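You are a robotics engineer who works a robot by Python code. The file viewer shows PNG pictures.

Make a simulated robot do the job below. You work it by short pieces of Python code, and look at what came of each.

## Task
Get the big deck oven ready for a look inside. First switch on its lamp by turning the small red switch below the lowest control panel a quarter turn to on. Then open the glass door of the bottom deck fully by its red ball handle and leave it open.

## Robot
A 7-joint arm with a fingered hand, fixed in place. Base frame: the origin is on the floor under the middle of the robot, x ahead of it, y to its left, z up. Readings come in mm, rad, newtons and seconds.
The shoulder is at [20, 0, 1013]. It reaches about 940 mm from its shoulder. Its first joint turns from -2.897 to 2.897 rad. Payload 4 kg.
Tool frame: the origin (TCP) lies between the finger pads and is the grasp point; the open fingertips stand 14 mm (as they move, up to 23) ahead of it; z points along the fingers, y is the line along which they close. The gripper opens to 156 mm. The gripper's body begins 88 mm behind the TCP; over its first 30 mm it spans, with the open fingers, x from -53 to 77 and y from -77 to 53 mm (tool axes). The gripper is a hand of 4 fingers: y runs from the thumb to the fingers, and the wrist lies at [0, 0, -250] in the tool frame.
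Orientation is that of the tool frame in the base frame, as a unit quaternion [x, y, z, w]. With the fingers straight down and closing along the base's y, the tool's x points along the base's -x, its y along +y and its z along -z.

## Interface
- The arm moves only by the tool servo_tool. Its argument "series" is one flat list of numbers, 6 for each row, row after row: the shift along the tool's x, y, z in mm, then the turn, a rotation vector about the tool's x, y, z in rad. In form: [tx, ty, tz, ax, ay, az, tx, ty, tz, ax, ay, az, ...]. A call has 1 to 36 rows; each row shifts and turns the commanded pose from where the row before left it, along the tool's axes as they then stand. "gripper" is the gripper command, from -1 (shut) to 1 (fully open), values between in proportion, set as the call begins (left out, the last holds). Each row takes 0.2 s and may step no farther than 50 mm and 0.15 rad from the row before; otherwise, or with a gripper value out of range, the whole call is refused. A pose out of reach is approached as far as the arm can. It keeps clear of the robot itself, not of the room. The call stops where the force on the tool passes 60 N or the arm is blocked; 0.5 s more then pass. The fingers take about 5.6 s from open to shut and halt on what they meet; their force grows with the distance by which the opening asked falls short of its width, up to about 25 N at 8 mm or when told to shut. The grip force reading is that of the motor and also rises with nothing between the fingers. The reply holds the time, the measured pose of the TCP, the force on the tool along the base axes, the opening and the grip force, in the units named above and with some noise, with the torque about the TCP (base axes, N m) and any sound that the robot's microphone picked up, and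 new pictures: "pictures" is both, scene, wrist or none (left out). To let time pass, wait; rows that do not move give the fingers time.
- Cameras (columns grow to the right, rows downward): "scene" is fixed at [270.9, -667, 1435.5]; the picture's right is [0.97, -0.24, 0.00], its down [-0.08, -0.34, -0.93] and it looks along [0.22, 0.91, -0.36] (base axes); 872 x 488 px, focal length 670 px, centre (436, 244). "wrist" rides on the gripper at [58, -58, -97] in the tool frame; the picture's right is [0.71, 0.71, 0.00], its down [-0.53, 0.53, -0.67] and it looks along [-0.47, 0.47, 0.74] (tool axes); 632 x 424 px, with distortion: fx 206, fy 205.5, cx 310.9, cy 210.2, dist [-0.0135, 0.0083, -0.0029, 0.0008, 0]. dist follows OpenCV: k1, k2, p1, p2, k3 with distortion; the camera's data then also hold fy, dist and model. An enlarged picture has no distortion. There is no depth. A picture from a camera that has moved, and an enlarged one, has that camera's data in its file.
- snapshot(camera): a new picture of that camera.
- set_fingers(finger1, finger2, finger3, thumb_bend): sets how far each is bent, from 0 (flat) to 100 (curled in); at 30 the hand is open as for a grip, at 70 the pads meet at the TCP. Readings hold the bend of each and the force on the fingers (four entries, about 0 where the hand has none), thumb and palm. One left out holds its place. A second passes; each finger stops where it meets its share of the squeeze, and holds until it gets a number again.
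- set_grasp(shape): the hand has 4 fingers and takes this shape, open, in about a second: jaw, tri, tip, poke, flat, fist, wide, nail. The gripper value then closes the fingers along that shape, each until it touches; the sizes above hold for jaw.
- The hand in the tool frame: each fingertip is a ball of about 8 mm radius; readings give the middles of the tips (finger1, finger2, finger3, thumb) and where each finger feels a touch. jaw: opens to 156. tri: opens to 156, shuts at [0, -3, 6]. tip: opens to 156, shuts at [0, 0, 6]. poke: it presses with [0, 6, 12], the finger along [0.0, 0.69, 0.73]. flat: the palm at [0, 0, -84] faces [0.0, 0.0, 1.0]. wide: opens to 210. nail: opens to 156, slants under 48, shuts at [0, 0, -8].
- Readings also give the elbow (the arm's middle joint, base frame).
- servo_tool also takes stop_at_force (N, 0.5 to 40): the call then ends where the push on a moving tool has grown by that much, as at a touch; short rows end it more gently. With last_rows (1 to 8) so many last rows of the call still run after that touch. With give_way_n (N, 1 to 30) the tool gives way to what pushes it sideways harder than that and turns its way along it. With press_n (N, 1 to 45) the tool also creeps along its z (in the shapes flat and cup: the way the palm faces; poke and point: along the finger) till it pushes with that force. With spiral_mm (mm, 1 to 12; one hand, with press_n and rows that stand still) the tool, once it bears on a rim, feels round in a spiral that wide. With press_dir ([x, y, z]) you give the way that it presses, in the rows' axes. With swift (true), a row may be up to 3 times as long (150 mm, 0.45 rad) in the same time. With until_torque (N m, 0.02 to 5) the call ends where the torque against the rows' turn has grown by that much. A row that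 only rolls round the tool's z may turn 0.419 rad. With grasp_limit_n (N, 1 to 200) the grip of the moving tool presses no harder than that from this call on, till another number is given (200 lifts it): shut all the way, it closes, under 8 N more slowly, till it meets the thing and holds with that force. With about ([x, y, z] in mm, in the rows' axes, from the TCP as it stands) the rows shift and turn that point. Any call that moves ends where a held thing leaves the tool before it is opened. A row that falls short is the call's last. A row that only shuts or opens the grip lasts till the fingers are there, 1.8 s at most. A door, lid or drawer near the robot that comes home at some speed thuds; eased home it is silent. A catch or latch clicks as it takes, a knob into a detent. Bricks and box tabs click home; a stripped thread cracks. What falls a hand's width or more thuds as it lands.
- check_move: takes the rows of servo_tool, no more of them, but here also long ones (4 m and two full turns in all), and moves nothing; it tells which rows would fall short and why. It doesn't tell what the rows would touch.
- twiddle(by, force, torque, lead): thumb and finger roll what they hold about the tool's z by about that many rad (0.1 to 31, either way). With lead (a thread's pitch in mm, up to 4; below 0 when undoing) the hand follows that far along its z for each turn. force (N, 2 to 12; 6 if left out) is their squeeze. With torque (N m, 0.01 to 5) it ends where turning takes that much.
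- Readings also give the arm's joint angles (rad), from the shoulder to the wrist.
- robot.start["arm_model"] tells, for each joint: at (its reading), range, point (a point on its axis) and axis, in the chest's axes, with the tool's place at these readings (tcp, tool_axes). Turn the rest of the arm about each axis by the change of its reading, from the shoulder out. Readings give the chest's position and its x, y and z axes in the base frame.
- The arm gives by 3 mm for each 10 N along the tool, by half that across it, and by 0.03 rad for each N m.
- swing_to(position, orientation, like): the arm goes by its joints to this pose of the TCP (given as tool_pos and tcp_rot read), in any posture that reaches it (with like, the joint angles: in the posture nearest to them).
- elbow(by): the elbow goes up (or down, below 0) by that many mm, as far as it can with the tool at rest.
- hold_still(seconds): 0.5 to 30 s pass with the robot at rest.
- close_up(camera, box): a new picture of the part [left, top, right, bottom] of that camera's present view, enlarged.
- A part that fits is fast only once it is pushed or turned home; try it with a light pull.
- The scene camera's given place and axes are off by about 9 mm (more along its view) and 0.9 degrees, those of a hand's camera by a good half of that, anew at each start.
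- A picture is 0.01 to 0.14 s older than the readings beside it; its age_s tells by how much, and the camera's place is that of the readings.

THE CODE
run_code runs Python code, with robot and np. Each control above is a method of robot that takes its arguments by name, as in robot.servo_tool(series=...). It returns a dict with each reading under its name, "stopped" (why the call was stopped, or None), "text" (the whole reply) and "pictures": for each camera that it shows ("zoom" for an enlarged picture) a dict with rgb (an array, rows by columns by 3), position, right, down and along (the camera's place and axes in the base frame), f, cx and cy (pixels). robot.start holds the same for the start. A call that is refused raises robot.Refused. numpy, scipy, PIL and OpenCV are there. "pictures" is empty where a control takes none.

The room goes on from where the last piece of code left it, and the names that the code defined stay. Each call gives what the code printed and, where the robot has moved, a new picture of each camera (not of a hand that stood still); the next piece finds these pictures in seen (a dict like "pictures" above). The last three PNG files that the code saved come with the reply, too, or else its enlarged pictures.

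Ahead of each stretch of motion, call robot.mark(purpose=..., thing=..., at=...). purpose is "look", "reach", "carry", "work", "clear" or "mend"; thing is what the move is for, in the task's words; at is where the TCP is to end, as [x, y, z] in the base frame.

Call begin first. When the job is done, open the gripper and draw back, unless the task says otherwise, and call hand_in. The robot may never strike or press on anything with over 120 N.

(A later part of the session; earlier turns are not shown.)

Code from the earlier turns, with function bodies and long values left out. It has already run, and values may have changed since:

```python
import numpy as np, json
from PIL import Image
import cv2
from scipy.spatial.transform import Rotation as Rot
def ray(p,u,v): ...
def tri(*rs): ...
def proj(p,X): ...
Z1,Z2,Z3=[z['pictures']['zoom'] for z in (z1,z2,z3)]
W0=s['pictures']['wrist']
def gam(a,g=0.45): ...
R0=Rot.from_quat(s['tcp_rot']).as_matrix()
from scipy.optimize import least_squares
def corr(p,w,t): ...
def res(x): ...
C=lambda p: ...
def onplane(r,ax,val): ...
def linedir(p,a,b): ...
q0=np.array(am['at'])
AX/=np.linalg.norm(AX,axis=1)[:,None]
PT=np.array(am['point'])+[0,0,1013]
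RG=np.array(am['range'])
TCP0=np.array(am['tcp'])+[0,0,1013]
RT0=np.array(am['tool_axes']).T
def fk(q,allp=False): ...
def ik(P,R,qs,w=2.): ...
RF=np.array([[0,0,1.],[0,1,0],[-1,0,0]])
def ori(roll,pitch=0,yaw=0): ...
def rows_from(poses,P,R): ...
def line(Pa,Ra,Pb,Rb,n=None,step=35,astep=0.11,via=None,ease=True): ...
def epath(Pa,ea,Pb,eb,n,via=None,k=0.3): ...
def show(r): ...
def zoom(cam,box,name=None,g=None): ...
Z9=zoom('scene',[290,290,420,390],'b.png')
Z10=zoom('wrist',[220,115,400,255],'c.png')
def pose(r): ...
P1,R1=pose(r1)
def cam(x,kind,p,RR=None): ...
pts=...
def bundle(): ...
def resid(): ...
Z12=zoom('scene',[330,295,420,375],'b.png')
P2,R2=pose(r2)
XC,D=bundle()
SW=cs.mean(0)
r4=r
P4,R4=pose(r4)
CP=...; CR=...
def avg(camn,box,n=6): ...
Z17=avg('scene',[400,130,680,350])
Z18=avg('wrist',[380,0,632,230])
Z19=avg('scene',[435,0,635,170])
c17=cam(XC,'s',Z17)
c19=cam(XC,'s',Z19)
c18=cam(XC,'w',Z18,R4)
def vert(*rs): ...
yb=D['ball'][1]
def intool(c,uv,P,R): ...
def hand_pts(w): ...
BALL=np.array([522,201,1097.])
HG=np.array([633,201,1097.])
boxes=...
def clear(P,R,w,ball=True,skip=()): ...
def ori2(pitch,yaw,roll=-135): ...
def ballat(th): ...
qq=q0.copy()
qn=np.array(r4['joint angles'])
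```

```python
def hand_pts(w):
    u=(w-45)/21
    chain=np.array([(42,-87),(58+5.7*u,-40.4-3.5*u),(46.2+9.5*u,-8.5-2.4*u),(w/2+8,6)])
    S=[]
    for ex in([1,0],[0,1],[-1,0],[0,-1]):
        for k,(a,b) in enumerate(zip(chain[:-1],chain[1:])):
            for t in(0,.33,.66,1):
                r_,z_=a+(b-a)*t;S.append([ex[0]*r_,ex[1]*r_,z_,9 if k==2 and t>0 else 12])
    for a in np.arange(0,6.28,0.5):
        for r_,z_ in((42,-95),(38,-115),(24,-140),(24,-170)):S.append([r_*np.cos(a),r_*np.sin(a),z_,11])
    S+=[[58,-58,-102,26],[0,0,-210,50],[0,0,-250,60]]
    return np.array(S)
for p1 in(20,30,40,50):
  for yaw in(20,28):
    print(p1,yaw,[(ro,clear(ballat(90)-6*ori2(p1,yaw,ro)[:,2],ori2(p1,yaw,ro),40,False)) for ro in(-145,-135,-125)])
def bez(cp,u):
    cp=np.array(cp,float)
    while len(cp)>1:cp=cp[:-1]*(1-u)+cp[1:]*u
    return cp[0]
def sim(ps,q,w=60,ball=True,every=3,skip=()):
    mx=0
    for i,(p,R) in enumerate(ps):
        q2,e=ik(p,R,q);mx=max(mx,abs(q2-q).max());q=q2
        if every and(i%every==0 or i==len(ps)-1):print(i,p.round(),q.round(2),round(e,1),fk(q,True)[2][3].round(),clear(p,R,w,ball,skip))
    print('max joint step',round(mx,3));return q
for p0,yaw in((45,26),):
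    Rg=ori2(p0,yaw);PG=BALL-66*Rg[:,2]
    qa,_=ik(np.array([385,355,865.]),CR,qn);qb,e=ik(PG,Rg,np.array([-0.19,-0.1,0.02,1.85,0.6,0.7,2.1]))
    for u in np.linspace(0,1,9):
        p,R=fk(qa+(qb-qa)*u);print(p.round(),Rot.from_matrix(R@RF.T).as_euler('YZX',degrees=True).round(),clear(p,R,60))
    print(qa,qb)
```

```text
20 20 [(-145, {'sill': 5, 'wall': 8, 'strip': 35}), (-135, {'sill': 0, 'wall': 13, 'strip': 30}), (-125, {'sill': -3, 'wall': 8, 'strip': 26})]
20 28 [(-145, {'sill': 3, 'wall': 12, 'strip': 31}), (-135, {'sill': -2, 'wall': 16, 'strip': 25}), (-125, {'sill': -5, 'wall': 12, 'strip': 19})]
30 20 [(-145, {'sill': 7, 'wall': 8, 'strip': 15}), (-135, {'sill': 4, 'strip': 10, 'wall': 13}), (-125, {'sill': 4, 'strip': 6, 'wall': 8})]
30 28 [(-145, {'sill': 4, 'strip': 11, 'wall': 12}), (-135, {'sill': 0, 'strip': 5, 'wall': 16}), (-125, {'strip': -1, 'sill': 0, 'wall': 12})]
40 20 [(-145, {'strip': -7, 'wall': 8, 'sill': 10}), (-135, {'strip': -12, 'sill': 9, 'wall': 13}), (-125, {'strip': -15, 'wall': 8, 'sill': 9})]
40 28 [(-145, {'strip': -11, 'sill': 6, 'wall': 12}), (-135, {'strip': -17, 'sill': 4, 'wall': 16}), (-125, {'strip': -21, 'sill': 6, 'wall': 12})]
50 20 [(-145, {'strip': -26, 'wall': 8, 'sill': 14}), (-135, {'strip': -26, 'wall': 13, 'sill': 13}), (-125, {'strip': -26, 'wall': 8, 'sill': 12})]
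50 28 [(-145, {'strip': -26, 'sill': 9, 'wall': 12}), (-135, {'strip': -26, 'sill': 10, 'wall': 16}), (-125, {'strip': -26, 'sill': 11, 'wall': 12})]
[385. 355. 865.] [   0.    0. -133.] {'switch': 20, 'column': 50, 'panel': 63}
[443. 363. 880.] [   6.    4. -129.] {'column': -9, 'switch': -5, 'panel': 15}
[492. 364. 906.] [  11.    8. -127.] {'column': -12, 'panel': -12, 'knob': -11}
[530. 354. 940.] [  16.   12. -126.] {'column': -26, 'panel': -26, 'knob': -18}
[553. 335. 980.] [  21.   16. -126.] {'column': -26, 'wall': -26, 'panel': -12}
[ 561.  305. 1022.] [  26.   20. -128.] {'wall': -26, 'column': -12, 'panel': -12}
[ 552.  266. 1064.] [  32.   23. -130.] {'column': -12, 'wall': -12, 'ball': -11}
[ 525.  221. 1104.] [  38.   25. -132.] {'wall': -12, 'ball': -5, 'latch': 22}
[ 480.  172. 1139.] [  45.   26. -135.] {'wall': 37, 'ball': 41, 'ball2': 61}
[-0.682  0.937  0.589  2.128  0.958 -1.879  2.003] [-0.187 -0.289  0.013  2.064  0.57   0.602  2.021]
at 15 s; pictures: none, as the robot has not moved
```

```python
def transit(p0,yaw,n=26,back=55):
    Rg=ori2(p0,yaw);PG=BALL-back*Rg[:,2]
    cp=[np.r_[CP,0,0,-133],np.r_[365,360,860,0,0,-133],np.r_[365,320,930,p0*.6,-10,-134],np.r_[385,230,1090,p0,-5,-135],np.r_[PG-45*Rg[:,2],p0,yaw,-135],np.r_[PG,p0,yaw,-135]]
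    out=[]
    for i in range(1,n+1):
        u=i/n;u=0.6*u+0.4*(3*u*u-2*u**3);b=bez(cp,u);out.append((b[:3],ori2(*b[3:])))
    return out
for p0,yaw,p1,y1 in((45,20,30,17),(30,20,30,17),(20,20,30,17)):
    print('====',p0,yaw)
    ps=transit(p0,yaw)
    q=sim(ps,qn,w=58,every=3)
    Rg=ori2(p0,yaw)
    app=[(BALL-d*Rg[:,2],Rg) for d in(45,35,25,15,6)]
    q=sim(app,q,w=58,every=5)
    arc=[]
    for th in range(4,92,4):
        Rr=ori2(p0+(p1-p0)*th/88,yaw+(y1-yaw)*th/88);arc.append((ballat(th)-6*Rr[:,2],Rr))
    q=sim(arc,q,w=40,ball=False,every=5)
    print(robot.check_move(series=rows_from(ps+app[-1:]+arc[3::3],CP,CR))['text'].split('\n')[0])
```

```text
==== 45 20
0 [417. 360. 861.] [-0.66  0.95  0.55  2.07  0.91 -1.81  1.97] 0.0 [ 232.  188. 1178.] {'switch': 4, 'column': 18, 'panel': 46}
3 [397. 355. 870.] [-0.64  0.89  0.62  2.13  0.98 -1.8   1.96] 0.0 [ 226.  180. 1194.] {'switch': 9, 'column': 36, 'panel': 49}
6 [383. 338. 898.] [-0.54  0.73  0.75  2.22  1.13 -1.69  1.88] 0.0 [ 210.  144. 1238.] {'switch': 24, 'panel': 39, 'column': 46}
9 [381. 309. 947.] [-0.31  0.4   0.95  2.31  1.37 -1.38  1.69] 0.0 [ 152.   74. 1304.] {'panel': 29, 'knob': 30, 'column': 44}
12 [ 391.  271. 1010.] [-0.15 -0.13  0.87  2.34  1.82 -0.78  1.24] 0.0 [  -1.   25. 1339.] {'knob': 7, 'panel': 16, 'column': 31}
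15 [ 412.  232. 1071.] [-0.34 -0.33  0.41  2.27  2.37 -0.56  0.49] 0.0 [ -54.  -10. 1332.] {'latch': 18, 'panel': 22, 'column': 23}
18 [ 438.  200. 1117.] [-0.55 -0.36  0.01  2.16  2.74 -0.56 -0.06] 0.0 [ -49.  -42. 1331.] {'wall': 11, 'ball': 40, 'column': 46}
21 [ 464.  183. 1137.] [-0.84 -0.36 -0.36  2.08  2.86 -0.58 -0.3 ] 0.0 [ -25.  -70. 1330.] {'wall': 23, 'ball': 41, 'ball2': 57}
24 [ 482.  181. 1137.] [-1.05 -0.35 -0.59  2.04  2.86 -0.56 -0.35] 0.0 [  -4.  -83. 1329.] {'wall': 26, 'ball': 35, 'ball2': 51}
25 [ 485.  182. 1134.] [-1.08 -0.34 -0.61  2.04  2.86 -0.55 -0.35] 0.0 [   1.  -82. 1330.] {'wall': 25, 'ball': 31, 'ball2': 52}
max joint step 0.258
0 [ 492.  186. 1127.] [-1.12 -0.32 -0.66  2.04  2.86 -0.53 -0.35] 0.0 [   8.  -78. 1331.] {'wall': 21, 'ball': 24, 'ball2': 55}
4 [ 518.  199. 1101.] [-1.35 -0.24 -0.9   2.01  2.86 -0.44 -0.35] 0.0 [  36.  -60. 1335.] {'ball': 7, 'wall': 8, 'latch': 41}
max joint step 0.069
0 [ 518.  199. 1093.] [-1.34 -0.23 -0.89  2.04  2.85 -0.41 -0.34] 0.0 [  36.  -58. 1335.] {'wall': 13, 'latch': 46, 'column': 55}
5 [ 527.  199. 1056.] [-1.32 -0.16 -0.91  2.13  2.83 -0.21 -0.32] 0.0 [  41.  -36. 1338.] {'wall': 12, 'latch': 47, 'column': 54}
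10 [ 549.  199. 1023.] [-1.89 -0.06 -1.53  2.16  2.86 -0.03 -0.34] 0.1 [  61.   -6. 1338.] {'wall': 12, 'latch': 48, 'column': 54}
15 [ 580.  199. 1000.] [-2.86 -0.13 -2.54  2.13  2.86  0.09 -0.39] 9.4 [  95.    1. 1332.] {'wall': 12, 'sill': 45, 'strip': 45}
20 [616. 199. 990.] [-2.86 -0.25 -2.56  2.05  2.86  0.17 -0.49] 22.2 [ 133.  -11. 1321.] {'wall': 11, 'sill': 12, 'strip': 22}
21 [624. 199. 989.] [-2.86 -0.28 -2.57  2.03  2.86  0.18 -0.5 ] 24.2 [ 140.  -13. 1318.] {'sill': 7, 'wall': 11, 'strip': 15}
max joint step 0.439
every row is in reach
==== 30 20
0 [417. 360. 861.] [-0.66  0.95  0.55  2.07  0.9  -1.81  1.97] 0.0 [ 232.  188. 1178.] {'switch': 4, 'column': 18, 'panel': 46}
3 [397. 355. 870.] [-0.65  0.9   0.61  2.12  0.98 -1.82  1.97] 0.0 [ 226.  183. 1191.] {'switch': 8, 'column': 37, 'panel': 50}
6 [383. 338. 898.] [-0.58  0.76  0.71  2.21  1.09 -1.75  1.91] 0.0 [ 213.  155. 1228.] {'switch': 23, 'panel': 40, 'column': 48}
9 [380. 309. 946.] [-0.4   0.49  0.87  2.33  1.26 -1.53  1.79] 0.0 [ 168.   94. 1290.] {'panel': 32, 'knob': 34, 'column': 47}
12 [ 388.  271. 1006.] [-0.21 -0.02  0.9   2.42  1.51 -1.    1.56] 0.0 [  31.   32. 1339.] {'knob': 12, 'panel': 22, 'column': 37}
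15 [ 407.  232. 1064.] [-0.25 -0.37  0.57  2.43  1.79 -0.53  1.13] 0.0 [ -71.   -3. 1328.] {'panel': 28, 'latch': 29, 'column': 34}
18 [ 430.  200. 1106.] [-0.44 -0.45  0.17  2.39  2.08 -0.33  0.61] 0.0 [ -81.  -41. 1322.] {'wall': 25, 'column': 48, 'ball': 49}
21 [ 454.  183. 1125.] [-0.7  -0.45 -0.19  2.34  2.27 -0.26  0.25] 0.0 [ -60.  -76. 1322.] {'wall': 25, 'ball': 44, 'latch': 63}
24 [ 473.  181. 1125.] [-0.82 -0.42 -0.36  2.3   2.33 -0.21  0.13] 0.0 [ -40.  -84. 1324.] {'wall': 26, 'ball': 35, 'latch': 61}
25 [ 477.  182. 1123.] [-0.82 -0.41 -0.37  2.29  2.33 -0.2   0.12] 0.0 [ -36.  -80. 1326.] {'wall': 25, 'ball': 31, 'latch': 58}
max joint step 0.214
0 [ 485.  186. 1118.] [-0.81 -0.37 -0.37  2.28  2.33 -0.17  0.14] 0.0 [ -29.  -71. 1329.] {'wall': 21, 'ball': 24, 'latch': 54}
4 [ 517.  199. 1100.] [-0.75 -0.22 -0.35  2.22  2.31 -0.07  0.18] 0.0 [   1.  -35. 1338.] {'ball': 7, 'wall': 8, 'latch': 42}
max joint step 0.037
0 [ 517.  199. 1092.] [-0.65 -0.21 -0.25  2.23  2.29 -0.04  0.22] 0.0 [   1.  -26. 1339.] {'wall': 13, 'latch': 47, 'column': 55}
5 [ 527.  199. 1055.] [ 0.01 -0.13  0.36  2.27  2.6   0.1  -0.03] 0.0 [  13.   13. 1340.] {'wall': 12, 'latch': 47, 'column': 54}
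10 [ 548.  199. 1023.] [ 1.09 -0.05  1.43  2.25  2.86  0.18 -0.3 ] 0.3 [  48.   26. 1339.] {'wall': 12, 'latch': 48, 'column': 54}
15 [ 579.  199. 1000.] [ 1.78 -0.24  2.04  2.17  2.51  0.3   0.15] 0.0 [  72.   85. 1325.] {'wall': 12, 'sill': 43, 'strip': 48}
20 [616. 199. 989.] [ 1.98 -0.37  2.19  2.06  2.39  0.34  0.32] 0.0 [ 103.  113. 1309.] {'wall': 11, 'sill': 12, 'strip': 23}
21 [624. 199. 989.] [ 2.02 -0.39  2.22  2.04  2.37  0.34  0.35] 0.0 [ 109.  116. 1306.] {'sill': 7, 'wall': 11, 'strip': 15}
max joint step 0.509
every row is in reach
==== 20 20
0 [417. 360. 861.] [-0.66  0.95  0.55  2.07  0.9  -1.81  1.97] 0.0 [ 232.  188. 1178.] {'switch': 4, 'column': 18, 'panel': 46}
3 [397. 355. 870.] [-0.66  0.91  0.6   2.12  0.97 -1.83  1.97] 0.0 [ 226.  185. 1189.] {'switch': 8, 'column': 37, 'panel': 50}
6 [383. 338. 898.] [-0.6   0.79  0.69  2.2   1.07 -1.8   1.93] 0.0 [ 214.  162. 1222.] {'switch': 22, 'panel': 41, 'column': 49}
9 [380. 309. 945.] [-0.46  0.54  0.82  2.33  1.2  -1.64  1.85] 0.0 [ 179.  109. 1278.] {'panel': 35, 'knob': 37, 'switch': 46}
12 [ 387.  271. 1004.] [-0.26  0.1   0.9   2.45  1.35 -1.21  1.71] 0.0 [  65.   42. 1335.] {'knob': 17, 'panel': 26, 'column': 41}
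15 [ 404.  232. 1059.] [-0.24 -0.33  0.66  2.52  1.42 -0.66  1.53] 0.0 [ -61.    3. 1330.] {'latch': 33, 'panel': 34, 'column': 39}
18 [ 426.  200. 1098.] [-0.23 -0.49  0.39  2.52  1.26 -0.3   1.47] 0.0 [-102.  -14. 1317.] {'wall': 31, 'column': 52, 'latch': 52}
21 [ 449.  183. 1115.] [-0.45 -0.47  0.03  2.48  0.92 -0.18  1.62] 0.0 [ -82.  -48. 1321.] {'wall': 31, 'ball': 46, 'latch': 63}
24 [ 468.  181. 1116.] [-0.67 -0.42 -0.22  2.45  0.72 -0.19  1.72] 0.0 [ -54.  -69. 1325.] {'wall': 27, 'ball': 36, 'latch': 61}
25 [ 473.  182. 1115.] [-0.7  -0.41 -0.26  2.44  0.69 -0.2   1.74] 0.0 [ -47.  -69. 1326.] {'wall': 25, 'ball': 31, 'latch': 58}
max joint step 0.2
0 [ 482.  186. 1111.] [-0.75 -0.37 -0.31  2.42  0.65 -0.21  1.77] 0.0 [ -35.  -67. 1329.] {'wall': 21, 'ball': 24, 'latch': 54}
4 [ 517.  199. 1099.] [-0.93 -0.24 -0.49  2.33  0.47 -0.26  1.95] 0.0 [   7.  -47. 1337.] {'ball': 7, 'wall': 8, 'latch': 43}
max joint step 0.051
0 [ 517.  199. 1091.] [-0.95 -0.23 -0.51  2.34  0.44 -0.27  1.97] 0.0 [  10.  -45. 1338.] {'wall': 13, 'latch': 47, 'column': 55}
5 [ 526.  199. 1054.] [-1.05 -0.14 -0.63  2.35  0.28 -0.31  2.17] 0.0 [  31.  -24. 1340.] {'wall': 12, 'latch': 47, 'column': 54}
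10 [ 548.  199. 1022.] [-1.07  0.01 -0.71  2.3   0.02 -0.32  2.49] 0.0 [  56.   15. 1338.] {'wall': 12, 'latch': 49, 'column': 54}
15 [ 579.  199. 1000.] [-0.96  0.15 -0.65  2.2  -0.23 -0.31  2.8 ] 0.0 [  84.   52. 1330.] {'wall': 12, 'sill': 43, 'strip': 50}
20 [616. 199. 989.] [-0.75  0.26 -0.48  2.07 -0.41 -0.26  3.  ] 0.0 [ 116.   66. 1320.] {'wall': 11, 'sill': 12, 'strip': 24}
21 [624. 199. 989.] [-0.67  0.27 -0.4   2.04 -0.42 -0.24  3.  ] 0.0 [ 123.   63. 1318.] {'sill': 7, 'wall': 11, 'strip': 15}
max joint step 0.082
every row is in reach
at 15 s; pictures: scene, wrist
```

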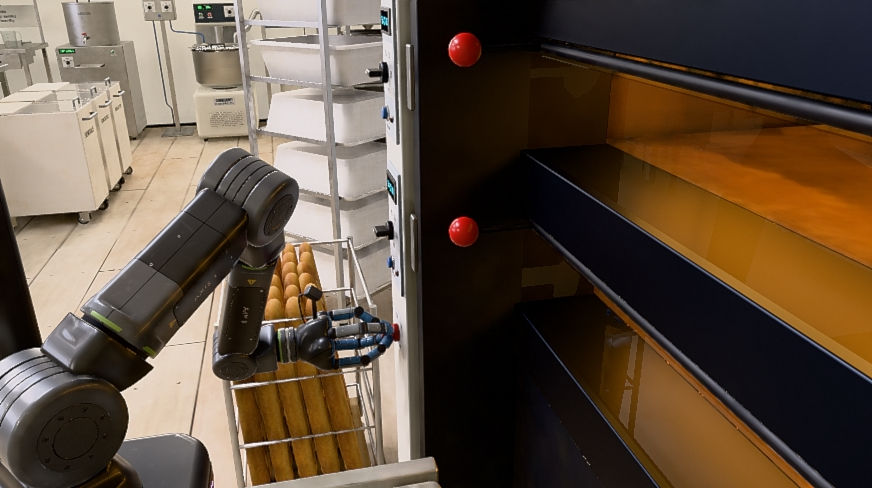

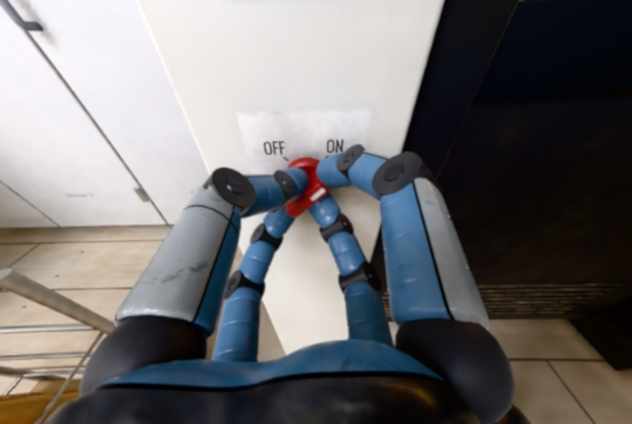

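```python
import time
def rodr(a,t):
    K=np.array([[0,-a[2],a[1]],[a[2],0,-a[0]],[-a[1],a[0],0]]);return np.eye(3)+np.sin(t)*K+(1-np.cos(t))*K@K
def fkj(q):
    R=np.eye(3);t=np.zeros(3);Ps=np.zeros((7,3));As=np.zeros((7,3))
    for i in range(7):
        Ps[i]=R@PT[i]+t;As[i]=R@AX[i]
        Ri=rodr(AX[i],q[i]-q0[i]);t=t+R@(PT[i]-Ri@PT[i]);R=R@Ri
    p=R@TCP0+t
    return p,R@RT0,np.vstack([np.cross(As,p-Ps).T/1000,As.T]),Ps
def dik(P,Rt,q,it=3):
    for _ in range(it):
        p,R,J,Ps=fkj(q);E=Rt@R.T
        e=np.r_[(P-p)/1000,(E[2,1]-E[1,2])/2,(E[0,2]-E[2,0])/2,(E[1,0]-E[0,1])/2]
        q=q+J.T@np.linalg.solve(J@J.T+1e-5*np.eye(6),e)
    return q,np.linalg.svd(J,compute_uv=False)[-1],Ps
H58=hand_pts(58);LO=np.array([b[0] for n,b in boxes.items() if n!='switch'],float);HI=np.array([b[1] for n,b in boxes.items() if n!='switch'],float)
def cl(P,R):
    X=P+H58[:,:3]@R.T
    d=np.linalg.norm(np.maximum(0,np.maximum(LO[:,None]-X,X-HI[:,None])),axis=2)-H58[:,3]
    return min(d.min(),(np.linalg.norm(X-BALL,axis=1)-21-H58[:,3]).min())
def transit2(v,n=22,back=50):
    p0,yaw=v[12],19
    Rg=ori2(p0,yaw);PG=BALL-back*Rg[:,2]
    cp=[np.r_[CP,0,0,-133],np.r_[360,360,860,0,0,-133],v[:6],v[6:12],np.r_[PG-35*Rg[:,2],p0+v[13],yaw+v[14],-135],np.r_[PG,p0,yaw,-135]]
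    out=[]
    for i in range(1,n+1):
        u=i/n;u=0.7*u+0.3*(3*u*u-2*u**3);b=bez(cp,u);out.append((b[:3],ori2(*b[3:])))
    return out
def arcs(p0,ths,p1=29,y0=19,y1=17):
    out=[]
    for th in ths:
        u=np.clip(th/88,0,1);Rr=ori2(p0+(p1-p0)*u**2,y0+(y1-y0)*u,-135-4*u);out.append((ballat(th)-6*Rr[:,2],Rr))
    return out
def cost(v):
    ps=transit2(v,14);q=qn.copy();c=0;pp,Rp=CP,CR
    for i,(p,R) in enumerate(ps+arcs(v[12],[0,22,44,66,88])):
        q2,sm,Ps=dik(p,R,q,2);c+=3*np.sum((q2-q)**2);q=q2
        c+=200*np.sum(np.maximum(0,np.maximum(RG[:,0]+.07-q,q-RG[:,1]+.07))**2)
        c+=8*max(0,q[5]+0.55)**2
        if i<len(ps):
            if 0<i<len(ps)-2:c+=0.03*max(0,30-cl(p,R))**2
            c+=np.sum((p-pp)**2)/4000+12*(3-np.trace(Rp.T@R));pp,Rp=p,R
    return c
from scipy.optimize import minimize
v0=np.array([370,300,900,0,-15,-134,390,190,1020,10,-15,-135,15,0,0.])
t=time.time();o=minimize(lambda x:cost(v0+x*10),np.zeros(15),method='L-BFGS-B',options=dict(maxiter=30));v=v0+o.x*10;print(time.time()-t,o.fun,v.round(1))
ps=transit2(v,24);q=sim(ps,qn,w=58,every=2)
print([Rot.from_matrix(R@RF.T).as_euler('YZX',degrees=True).round() for p,R in ps[::3]])
arc=arcs(v[12],range(0,92,4));q=sim(arc,q,w=40,ball=False,every=4)
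print(robot.check_move(series=rows_from(ps+arc[::2],CP,CR))['text'].split('\n')[0])
```

```text
4.649339199066162 9.889186784166101 [ 365.8  282.5  945.    18.2   27.5 -166.2  409.   163.5 1042.1   -0.4  -44.1 -101.9   12.1    1.8  -21.2]
0 [415. 360. 861.] [-0.66  0.94  0.55  2.08  0.9  -1.81  1.97] 0.0 [ 231.  188. 1179.] {'switch': 4, 'column': 20, 'panel': 47}
2 [399. 353. 868.] [-0.65  0.89  0.58  2.15  0.92 -1.81  1.96] 0.0 [ 225.  182. 1192.] {'switch': 7, 'column': 35, 'panel': 51}
4 [387. 338. 884.] [-0.61  0.8   0.61  2.26  0.95 -1.77  1.93] 0.0 [ 216.  164. 1218.] {'switch': 20, 'column': 45, 'panel': 46}
6 [382. 315. 907.] [-0.55  0.67  0.67  2.37  1.   -1.7   1.9 ] 0.0 [ 199.  137. 1251.] {'switch': 26, 'panel': 38, 'column': 49}
8 [383. 286. 938.] [-0.46  0.5   0.73  2.45  1.08 -1.6   1.88] 0.0 [ 170.  103. 1286.] {'panel': 34, 'knob': 45, 'switch': 48}
10 [390. 255. 973.] [-0.38  0.31  0.78  2.49  1.2  -1.47  1.86] 0.0 [ 126.   70. 1315.] {'knob': 29, 'panel': 30, 'latch': 40}
12 [ 402.  226. 1009.] [-0.31  0.12  0.78  2.5   1.3  -1.33  1.82] 0.0 [  74.   45. 1333.] {'panel': 39, 'latch': 39, 'wall': 44}
14 [ 416.  203. 1042.] [-0.27 -0.05  0.73  2.5   1.35 -1.16  1.77] 0.0 [  24.   27. 1340.] {'wall': 37, 'latch': 44, 'panel': 51}
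16 [ 431.  188. 1070.] [-0.23 -0.2   0.65  2.5   1.33 -0.96  1.71] 0.0 [ -20.   14. 1338.] {'wall': 34, 'ball': 48, 'latch': 49}
18 [ 446.  181. 1091.] [-0.21 -0.31  0.53  2.52  1.21 -0.72  1.69] 0.0 [ -52.    4. 1333.] {'wall': 31, 'ball': 38, 'latch': 53}
20 [ 459.  180. 1103.] [-0.23 -0.37  0.36  2.52  0.92 -0.51  1.8 ] 0.0 [ -66.   -7. 1329.] {'wall': 27, 'ball': 33, 'latch': 55}
22 [ 471.  183. 1107.] [-0.38 -0.36  0.09  2.52  0.47 -0.42  2.06] 0.0 [ -55.  -26. 1331.] {'wall': 23, 'ball': 30, 'latch': 55}
23 [ 476.  185. 1107.] [-0.48 -0.34 -0.04  2.52  0.25 -0.42  2.2 ] 0.0 [ -45.  -36. 1332.] {'wall': 22, 'ball': 27, 'latch': 55}
max joint step 0.23
[array([   0.,    0., -133.]), array([   2.,    3., -136.]), array([   5.,    3., -139.]), array([   7.,   -1., -137.]), array([   8.,   -7., -132.]), array([   9.,   -8., -129.]), array([  11.,   -1., -130.]), array([  12.,   12., -134.])]
0 [ 516.  199. 1098.] [-0.49 -0.18 -0.07  2.41  0.19 -0.46  2.26] 0.0 [   2.  -13. 1340.] {'wall': 12, 'latch': 46, 'column': 54}
4 [ 521.  199. 1068.] [-0.49 -0.11 -0.08  2.43  0.17 -0.55  2.28] 0.0 [  23.   -1. 1341.] {'wall': 12, 'latch': 47, 'column': 54}
8 [ 533.  199. 1040.] [-0.49 -0.02 -0.09  2.41  0.13 -0.59  2.32] 0.0 [  49.   12. 1339.] {'wall': 11, 'latch': 47, 'column': 53}
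12 [ 553.  199. 1016.] [-0.47  0.07 -0.1   2.35  0.09 -0.57  2.36] 0.0 [  75.   24. 1335.] {'wall': 11, 'column': 53, 'latch': 53}
16 [579. 199. 999.] [-0.45  0.15 -0.1   2.25  0.03 -0.48  2.41] 0.0 [  99.   34. 1329.] {'wall': 10, 'sill': 41, 'column': 52}
20 [609. 199. 990.] [-0.4   0.22 -0.08  2.12 -0.06 -0.34  2.5 ] 0.0 [ 120.   39. 1323.] {'wall': 10, 'sill': 16, 'strip': 39}
22 [624. 199. 989.] [-0.34  0.25 -0.04  2.05 -0.13 -0.25  2.56] 0.0 [ 131.   38. 1319.] {'sill': 7, 'wall': 9, 'strip': 19}
max joint step 0.162
every row is in reach
at 15 s; pictures: scene, wrist
```

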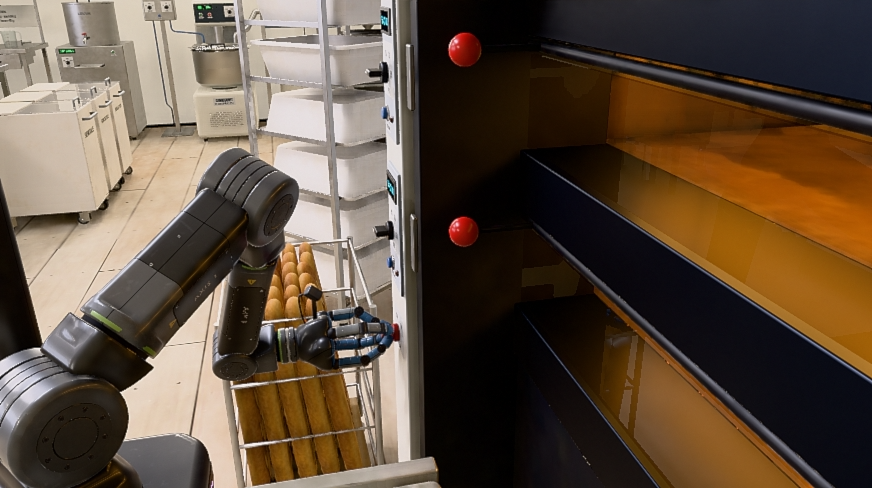

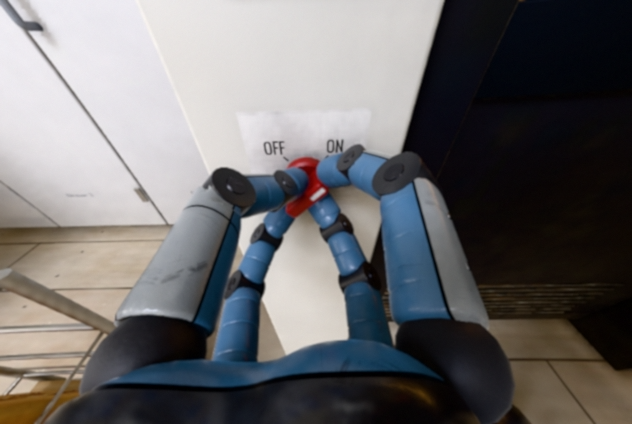

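```python
rw=np.array(rows_from(ps,CP,CR)).reshape(-1,6);print(np.linalg.norm(rw[:,:3],axis=1).max(),np.linalg.norm(rw[:,3:],axis=1).max())
robot.mark(purpose='clear',thing='small red switch',at=[424,360,860])
r=robot.servo_tool(series=[0]*6,gripper=-0.25);print(r['gripper_width'],r['finger forces'],r['fingertips'],r['stopped'])
assert r['gripper_width']>45 and max(r['finger forces'])<1
robot.mark(purpose='reach',thing='red ball handle of the bottom deck',at=[516,199,1098])
r=robot.servo_tool(series=rows_from(ps,CP,CR),pictures='both');show(r);r5=r
if not r['stopped']:CP,CR=ps[-1]
P5,R5=pose(r5);print(CP)
W5=r5['pictures']['wrist']
Z20=avg('wrist',[190,20,430,220],3);Image.fromarray(gam(Z20['rgb'],0.6)).resize((1264,842),Image.BICUBIC).save('a.png')
Z21=zoom('scene',[360,305,420,360],'b.png')
Z22=zoom('scene',[340,160,540,290],'c.png',0.6)
```

```text
24.06425396794096 0.07671247195836162
59.2 [0.0, 0.0, 0.0, 0.1, 0.1, 0.0] [[37.8, 0.5, 6.4], [0.2, 37.0, 5.7], [-39.5, 0.0, 5.4], [-0.1, -37.6, 6.4]] None
clock: 22.4
tool_pos: [474.3, 184.1, 1107.9]
tcp_rot: [0.75, -0.197, 0.524, -0.354]
ft_force: [-0.3, -0.9, 1.1]
ft_torque: [0.01, 0.01, 0.0]
gripper_width: 58.8
grasp_force: 0.0
shape: jaw
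bend: [55.0, 55.0, 55.0, 55.0]
finger forces: [0.0, 0.0, 0.0, 0.0, 0.0, 0.0]
fingertips: [[37.5, -0.2, 6.6], [0.2, 37.0, 5.7], [-37.5, 0.2, 6.7], [-0.1, -37.6, 6.4]]
joint angles: [-0.422, -0.347, 0.007, 2.517, 0.232, -0.405, 2.229]
elbow: [-49.4, -29.6, 1333.9]
joints allow a turn about the tool's z of: [2.269, -2.793]
chest position: [1.1, 0.8, 1012.6]
chest axes: [[1.0, 0.0, 0.0], [0.0, 1.0, 0.0], [0.0, 0.0, 1.0]]
[ 475.767  184.722 1106.877]
at 22 s; pictures: scene, wrist, a.png, b.png, c.png
```

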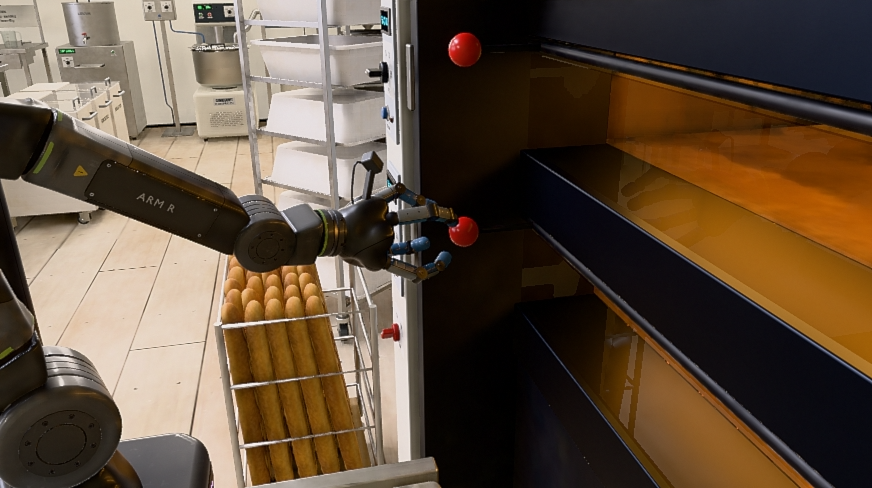

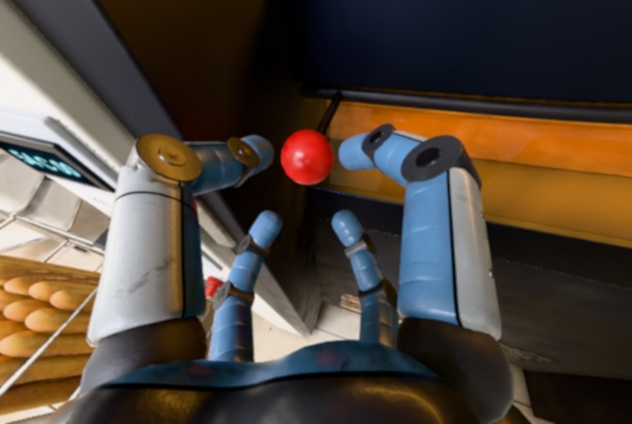

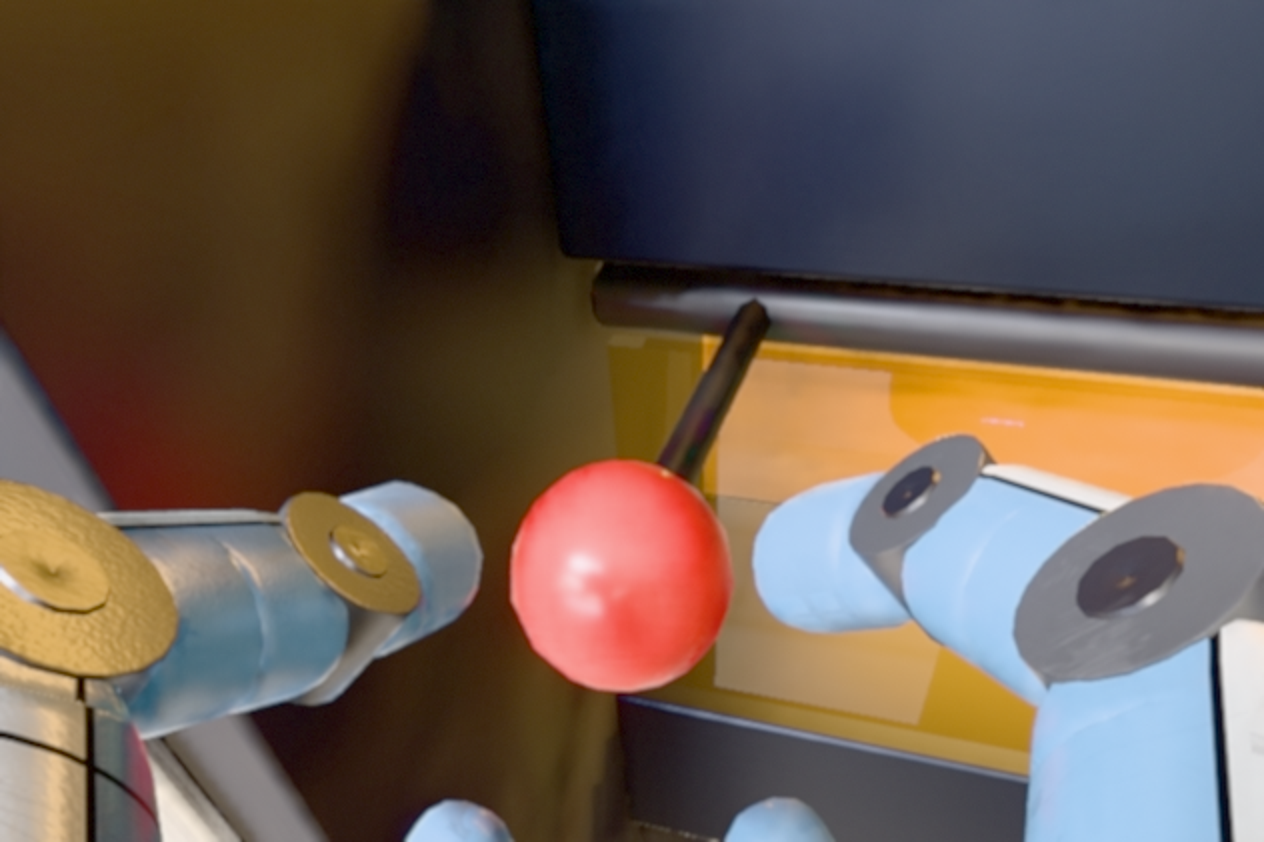

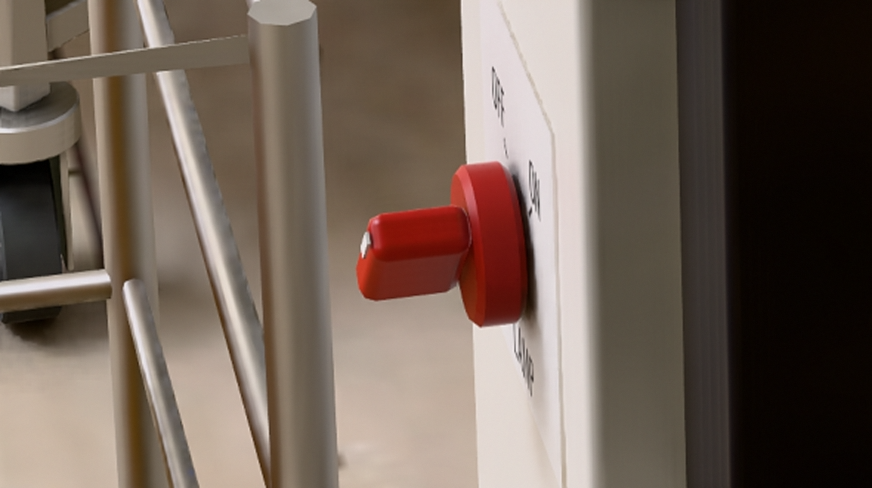

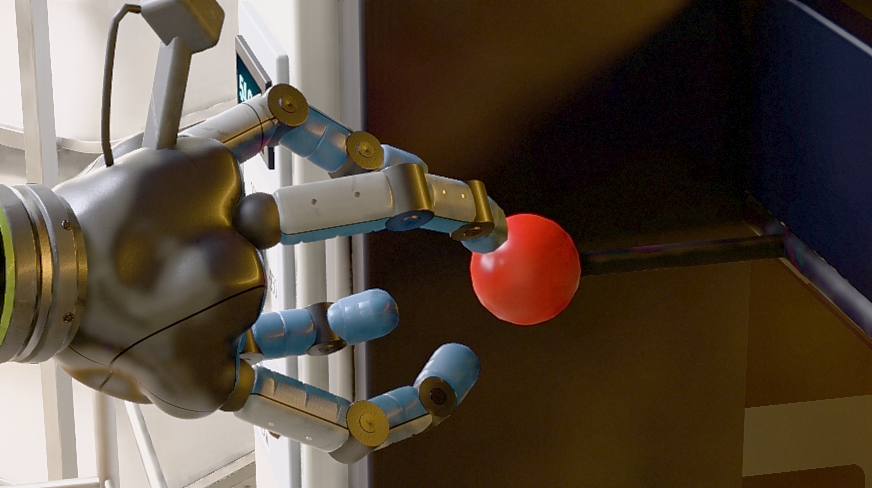

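```python
pts['ball']=[('w',W0,R0,(5,167),4),('s',Z17,None,(267,225.8),1),('w',Z20,R5,(621/2,575/2),1)]
pts['rodend']=[('s',Z17,None,(419,211.5),1.5),('w',Z20,R5,(755/2,313/2),1.5)]
pts['sill']=[('s',Z17,None,(381,386),2),('w',Z20,R5,(617/2,697/2),2)]
pts['strip']=[('s',Z17,None,(387,170),4),('w',Z20,R5,(563/2,256/2),2)]
XC,D=bundle()
c20=cam(XC,'w',Z20,R5)
a=np.arccos(ray(c20,511/2,575/2)[1]@ray(c20,731/2,575/2)[1]);dist=np.linalg.norm(D['ball']-c20['position']);print('ball dia',2*dist*np.sin(a/2))
o_,d1=ray(c20,1000/2,300/2);o_,d2=ray(c20,1000/2,364/2)
a1=np.arctan2(d1[2],d1[0]);a2=np.arctan2(d2[2],d2[0]);am_=(a1+a2)/2
print('bar z',o_[2]+(634-o_[0])*np.tan(am_),'dia',abs(a1-a2)*(634-o_[0])/np.cos(am_))
print('ball in tool',R5.T@(D['ball']-P5))
m=onplane(ray(cam(XC,'s',Z3),364,245),0,D['mark'][0]);print('mark now',m)
for ang in(80,85,90,95):print(ang,proj(cam(XC,'s',Z3),SW+Rot.from_rotvec([np.radians(ang),0,0]).apply(D['mark']-SW))-proj(cam(XC,'s',Z3),D['mark'])+[353,212])
```

```text
cam [-0.011  0.013  0.003  6.277  4.239 -1.651 -0.007  0.004 -0.    -2.639  3.908 -0.212] rms 0.7002546897435873 max 2.7564047771845708
mark [419.5 365.2 866.7]
TR [451.8 319.7 904.2]
TL [450.8 397.1 904.1]
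BR [451.8 319.7 826.6]
BL [451.3 397.  827. ]
tickOFF [451.3 371.4 873.2]
blue [437.4 360.5 993.4]
bmark [ 414.8  355.8 1054.8]
cart1 [450.8 705.3 740.5]
cart2 [ 450.5 1153.1  742.6]
ball [ 522.2  200.4 1097.4]
ball2 [ 521.6  201.6 1348.9]
rodend [ 626.   199.9 1097.5]
sill [622.7 248.8 946.3]
strip [ 620.5  248.1 1109.9]
ball dia 40.706232538707624
bar z 1094.1796853093945 dia 13.485659780717112
ball in tool [ 0.283  0.429 51.706]
mark now [419.516 354.199 865.359]
80 [361.305 233.828]
85 [361.847 237.149]
90 [362.366 240.581]
95 [362.856 244.099]
at 22 s; pictures: none, as the robot has not moved
```

```python
BALL=np.array([522.2,200.4,1097.4]);HG=np.array([634.5,200.4,1097.4])
G=BALL-6*CR[:,2]
ps=line(CP,CR,G,CR,n=6)
r=robot.servo_tool(series=rows_from(ps,CP,CR));print(r['tool_pos'],r['ft_force'],r['finger forces'],r['stopped']);CP,CR=ps[-1]
assert not r['stopped'] and max(r['finger forces'])<2
r=robot.servo_tool(series=[0]*6,gripper=-1,grasp_limit_n=10,pictures='both');show(r);r6=r
Z23=zoom('wrist',[220,80,400,260],'a.png',0.7)
Z24=zoom('scene',[360,160,560,290],'b.png',0.6)
```

```text
[515.6, 199.8, 1098.8] [-0.5, 0.1, -0.1] [0.1, 0.0, 0.0, 0.0, 0.0, 0.1] None
clock: 25.5
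tool_pos: [515.9, 199.8, 1099.2]
tcp_rot: [0.749, -0.196, 0.524, -0.354]
ft_force: [0.7, 0.2, 1.1]
mean force: [-0.03, -0.24, -0.01]
ft_torque: [0.01, -0.05, -0.02]
gripper_width: 36.1
grasp_force: 6.8
shape: jaw
bend: [60.0, 60.0, 61.0, 61.0]
finger forces: [7.3, 6.4, 5.7, 0.0, 7.1, 0.0]
fingertips: [[28.0, 0.9, 6.8], [-0.1, 27.0, 7.4], [-26.2, -0.2, 5.4], [-0.7, -26.0, 6.4]]
touch: [[21.5, 0.5, 6.5], [0.3, 21.3, 6.2], [-20.1, 0.0, 6.0], [0.0, -21.1, 6.1]]
joint angles: [-0.44, -0.183, -0.019, 2.405, 0.19, -0.457, 2.264]
elbow: [-2.9, -9.9, 1340.1]
joints allow a turn about the tool's z of: [2.443, -4.887]
chest position: [1.1, 0.8, 1012.6]
chest axes: [[1.0, 0.0, 0.0], [0.0, 1.0, 0.0], [0.0, 0.0, 1.0]]
at 26 s; pictures: scene, wrist, a.png, b.png
```

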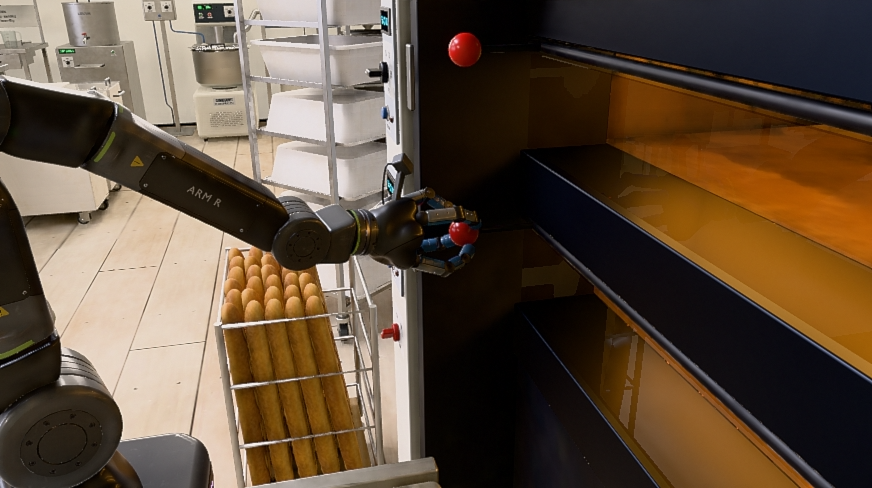

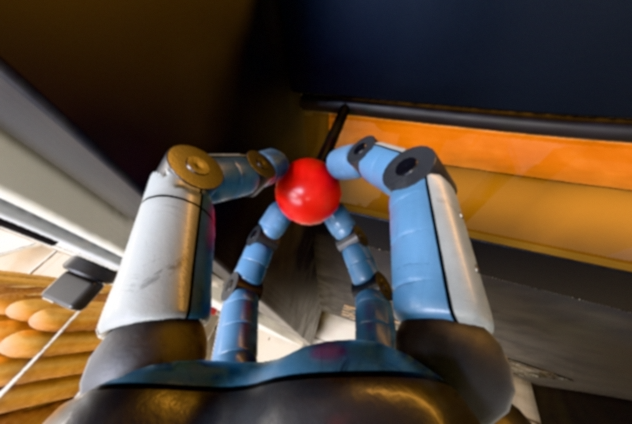

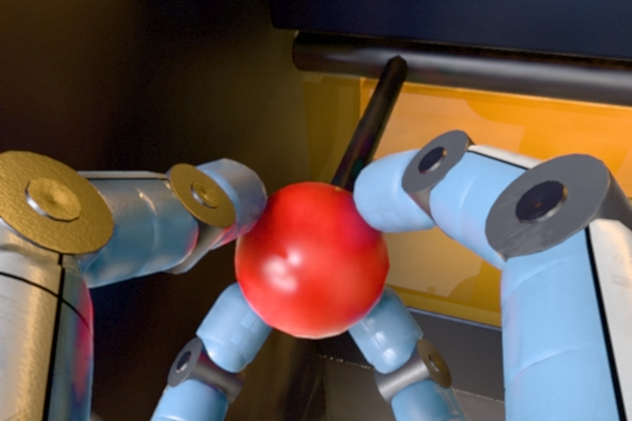

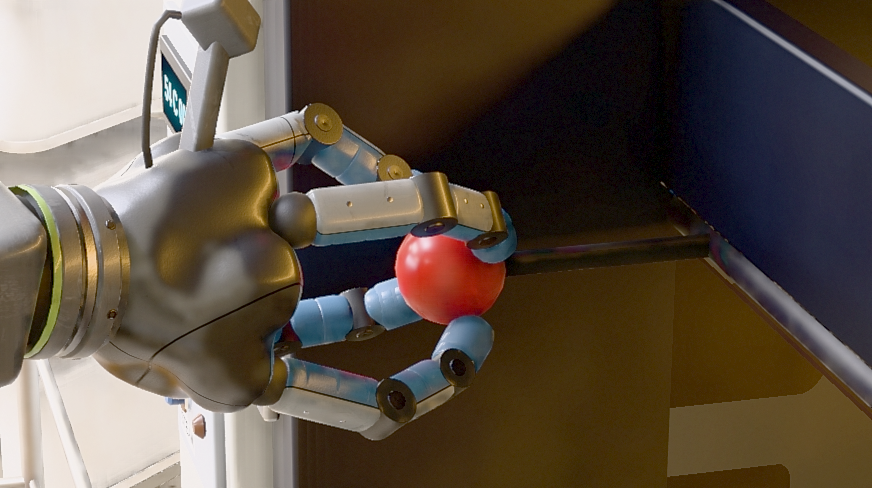

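```python
p0=v[12]
robot.mark(purpose='work',thing='glass door of the bottom deck, by its red ball handle',at=[624,199,989])
ps=arcs(p0,[1.5,3.5]+list(np.arange(6,41,2.45)))
r=robot.servo_tool(series=rows_from(ps,CP,CR),stop_at_force=28,pictures='both');show(r);r7=r
if not r['stopped']:CP,CR=ps[-1]
print(ps[-1][0])
Z25=zoom('wrist',[220,40,400,260],'a.png',0.7)
Z26=zoom('scene',[380,190,600,350],'b.png',0.55)
```

```text
clock: 29.6
tool_pos: [543.7, 200.9, 1031.5]
tcp_rot: [0.763, -0.198, 0.512, -0.341]
ft_force: [1.8, 2.1, 10.0]
ft_torque: [0.0, -0.04, 0.01]
gripper_width: 36.6
grasp_force: 9.7
shape: jaw
bend: [60.0, 65.0, 64.0, 60.0]
finger forces: [8.9, 3.5, 4.6, 0.1, 10.9, 0.1]
fingertips: [[27.0, 3.2, 5.6], [-2.4, 19.6, 4.0], [-20.7, -2.4, 4.1], [0.5, -26.9, 5.8]]
touch: [[21.8, 1.9, 3.9], [-1.1, 15.3, 1.5], [-15.6, -3.0, 2.2], [0.7, -23.5, 4.1]]
joint angles: [-0.433, 0.026, -0.038, 2.379, 0.108, -0.588, 2.337]
elbow: [63.1, 20.7, 1339.1]
joints allow a turn about the tool's z of: [0.698, -5.236]
chest position: [1.0, 0.8, 1012.6]
chest axes: [[1.0, 0.0, 0.0001], [0.0, 1.0, 0.0], [-0.0001, 0.0, 1.0]]
[ 543.359  198.538 1026.3  ]
at 30 s; pictures: scene, wrist, a.png, b.png
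```

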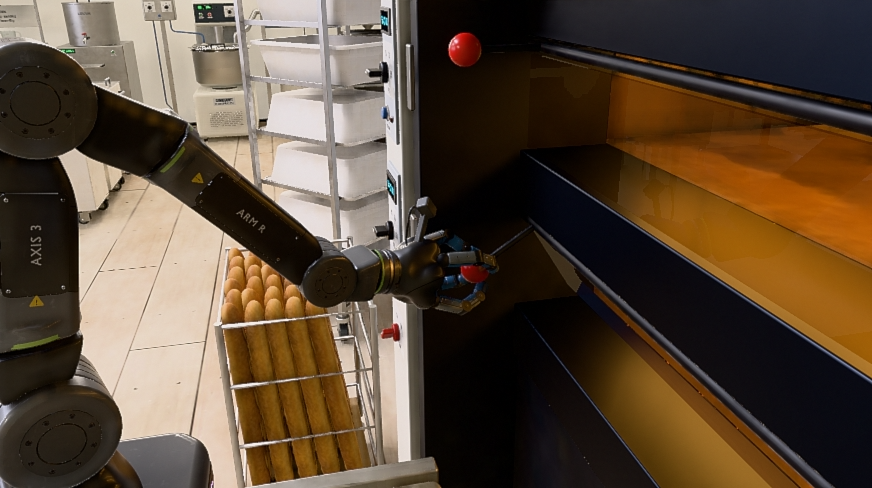

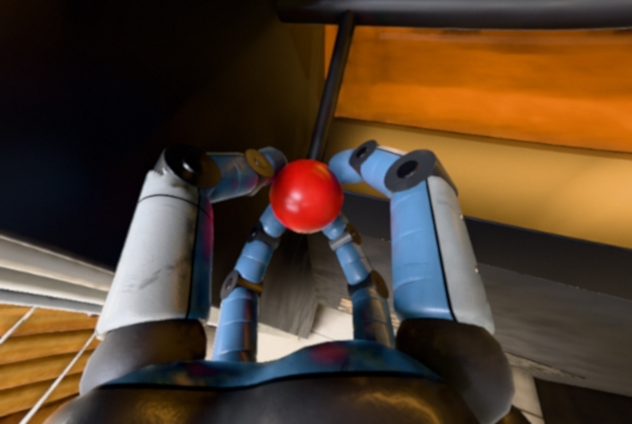

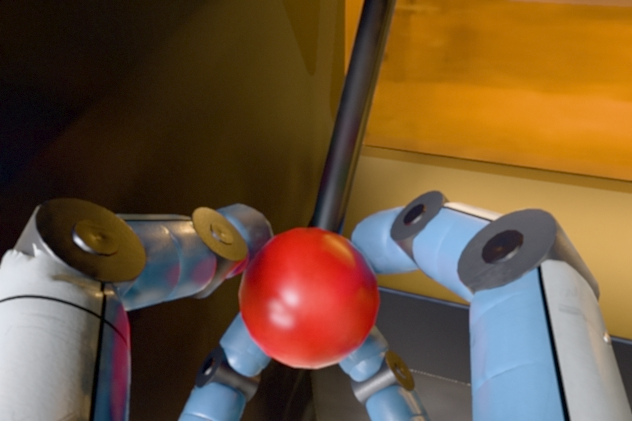

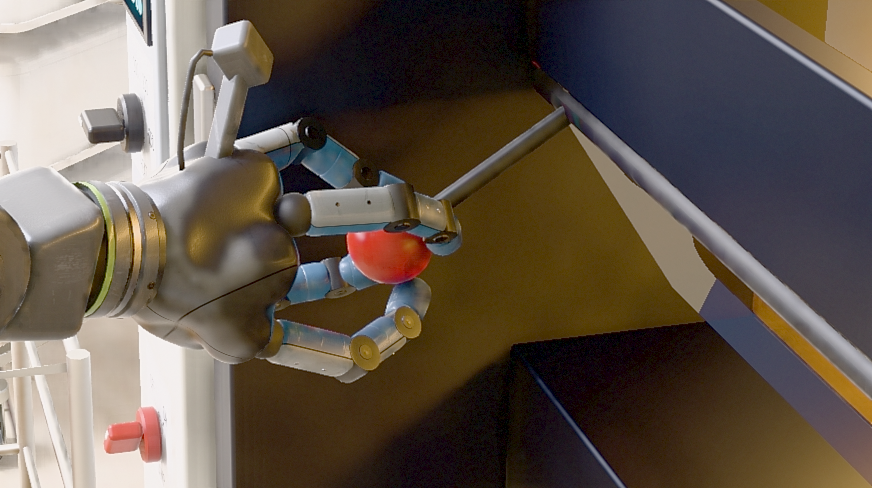

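```python
def redfit(p,guess,rad,gain=1.0):
    a=p['rgb'].astype(float)
    m=((a[...,0]>2.6*a[...,1])&(a[...,0]>2.2*a[...,2])&(a[...,0]>45)).astype(np.uint8)
    yy,xx=np.mgrid[:m.shape[0],:m.shape[1]];m[np.hypot(xx-guess[0],yy-guess[1])>rad*1.3]=0
    m=cv2.morphologyEx(m,cv2.MORPH_OPEN,np.ones((3,3),np.uint8))
    cs=cv2.findContours(m,cv2.RETR_EXTERNAL,cv2.CHAIN_APPROX_NONE)[0];c=np.vstack([k[:,0] for k in cs]).astype(float)
    x=np.array([*guess,rad],float)
    for tol in(rad*.12,3,2):
        k=abs(np.hypot(*(c-x[:2]).T)-x[2])<tol
        x=least_squares(lambda x:np.r_[np.hypot(*(c[k]-x[:2]).T)-x[2],x[2]-rad],x).x
    return x
def ballmeas(r,Zw,gw,rw_):
    P,R=pose(r);x=redfit(Zw,gw,rw_);c=cam(XC,'w',Zw,R)
    o,d=ray(c,x[0],x[1]);a=np.arccos(ray(c,x[0]-x[2],x[1])[1]@ray(c,x[0]+x[2],x[1])[1])/2
    return P,R,o,d,a,x
P,R,o_,d_,a,x=ballmeas(r6,Z23,(312,260),77);RB=np.linalg.norm(BALL-o_)*np.sin(a);print(x,RB,o_+d_*RB/np.sin(a),R.T@(o_+d_*RB/np.sin(a)-P))
xs_=redfit(Z24,(450,270),54);print(xs_,onplane(ray(cam(XC,'s',Z24),*xs_[:2]),1,200.4))
P,R,o_,d_,a,x=ballmeas(r7,Z25,(309,297),70);B=o_+d_*RB/np.sin(a);print(x,B,R.T@(B-P))
xs_=redfit(Z26,(389,240),43);B2=onplane(ray(cam(XC,'s',Z26),*xs_[:2]),1,200.4);print(xs_,B2,R.T@(B2-P))
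c26=cam(XC,'s',Z26)
ra,rb=onplane(ray(c26,450,197),1,200.4),onplane(ray(c26,562,117),1,200.4);print(ra,rb,'rod angle',np.degrees(np.arctan2(rb[2]-ra[2],rb[0]-ra[0])))
print('angle',np.degrees(np.arctan2(HG[2]-B2[2],HG[0]-B2[0])),'radius',np.linalg.norm(B2-HG))
print(Rot.from_matrix(R@RF.T).as_euler('YZX',degrees=True),Rot.from_matrix(CR@RF.T).as_euler('YZX',degrees=True))
```

```text
[312.088 257.289  75.605] 20.050395370593602 [ 522.912  199.661 1097.724] [1.757 1.723 6.731]
[450.732 269.308  53.319] [ 522.267  200.4   1097.363]
[308.374 295.195  68.214] [ 540.685  199.956 1037.875] [ 3.538 -4.102 -4.612]
[391.759 238.239  43.677] [ 540.185  200.4   1038.696] [ 3.581 -5.025 -5.129]
[ 569.117  200.4   1057.057] [ 624.645  200.4   1092.664] rod angle 32.669568877172
angle 31.89920017199832 radius 111.0922590568645
[  14.849   18.523 -136.603] [  15.612   18.084 -136.832]
at 30 s; pictures: none, as the robot has not moved
```

```python
robot.mark(purpose='mend',thing='grip on the red ball handle',at=[521,193,1044])
G=np.array([540.5,199.5,1035.0])
ps=line(CP,CR,G,CR,n=3)+[(G,CR)]*3
r=robot.servo_tool(series=rows_from(ps,CP,CR));show(r);r8=r;CP=G
Z27=zoom('wrist',[220,40,400,260],'a.png',0.7)
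Z28=zoom('scene',[380,190,600,350],'b.png',0.55)
def sball(Z,guess,rad,r):
    P,R=pose(r);x=redfit(Z,guess,rad);B=onplane(ray(cam(XC,'s',Z),*x[:2]),1,200.4)
    print('px',x,'ball',B,'in tool',R.T@(B-P),'angle',np.degrees(np.arctan2(HG[2]-B[2],HG[0]-B[0])),'radius',np.linalg.norm(B-HG));return B
B8=sball(Z28,(391,238),43,r8)
```

```text
clock: 31.0
tool_pos: [541.0, 201.8, 1033.7]
tcp_rot: [0.767, -0.203, 0.507, -0.338]
ft_force: [6.0, 1.6, 0.4]
mean force: [5.93, 1.85, -0.4]
ft_torque: [0.13, 0.08, -0.06]
gripper_width: 35.3
grasp_force: 10.2
shape: jaw
bend: [60.0, 64.0, 64.0, 60.0]
finger forces: [11.3, 3.9, 3.9, 0.0, 11.6, 0.0]
fingertips: [[26.7, 2.1, 5.9], [0.5, 20.3, 4.5], [-21.2, -0.4, 5.1], [0.5, -26.9, 5.8]]
touch: [[22.6, 1.6, 4.0], [0.8, 16.3, 2.8], [-15.7, -2.3, 3.2], [0.4, -22.0, 3.7]]
joint angles: [-0.435, 0.01, -0.037, 2.377, 0.127, -0.56, 2.328]
elbow: [57.3, 15.5, 1337.5]
joints allow a turn about the tool's z of: [0.698, -5.236]
chest position: [1.3, 0.8, 1012.6]
chest axes: [[1.0, 0.0, -0.0002], [0.0, 1.0, 0.0], [0.0002, 0.0, 1.0]]
px [389.397 235.757  43.226] ball [ 538.986  200.4   1040.131] in tool [ 4.217 -3.753 -3.938] angle 30.9461892806899 radius 111.36749762144207
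at 31 s; pictures: scene, wrist, a.png, b.png
```

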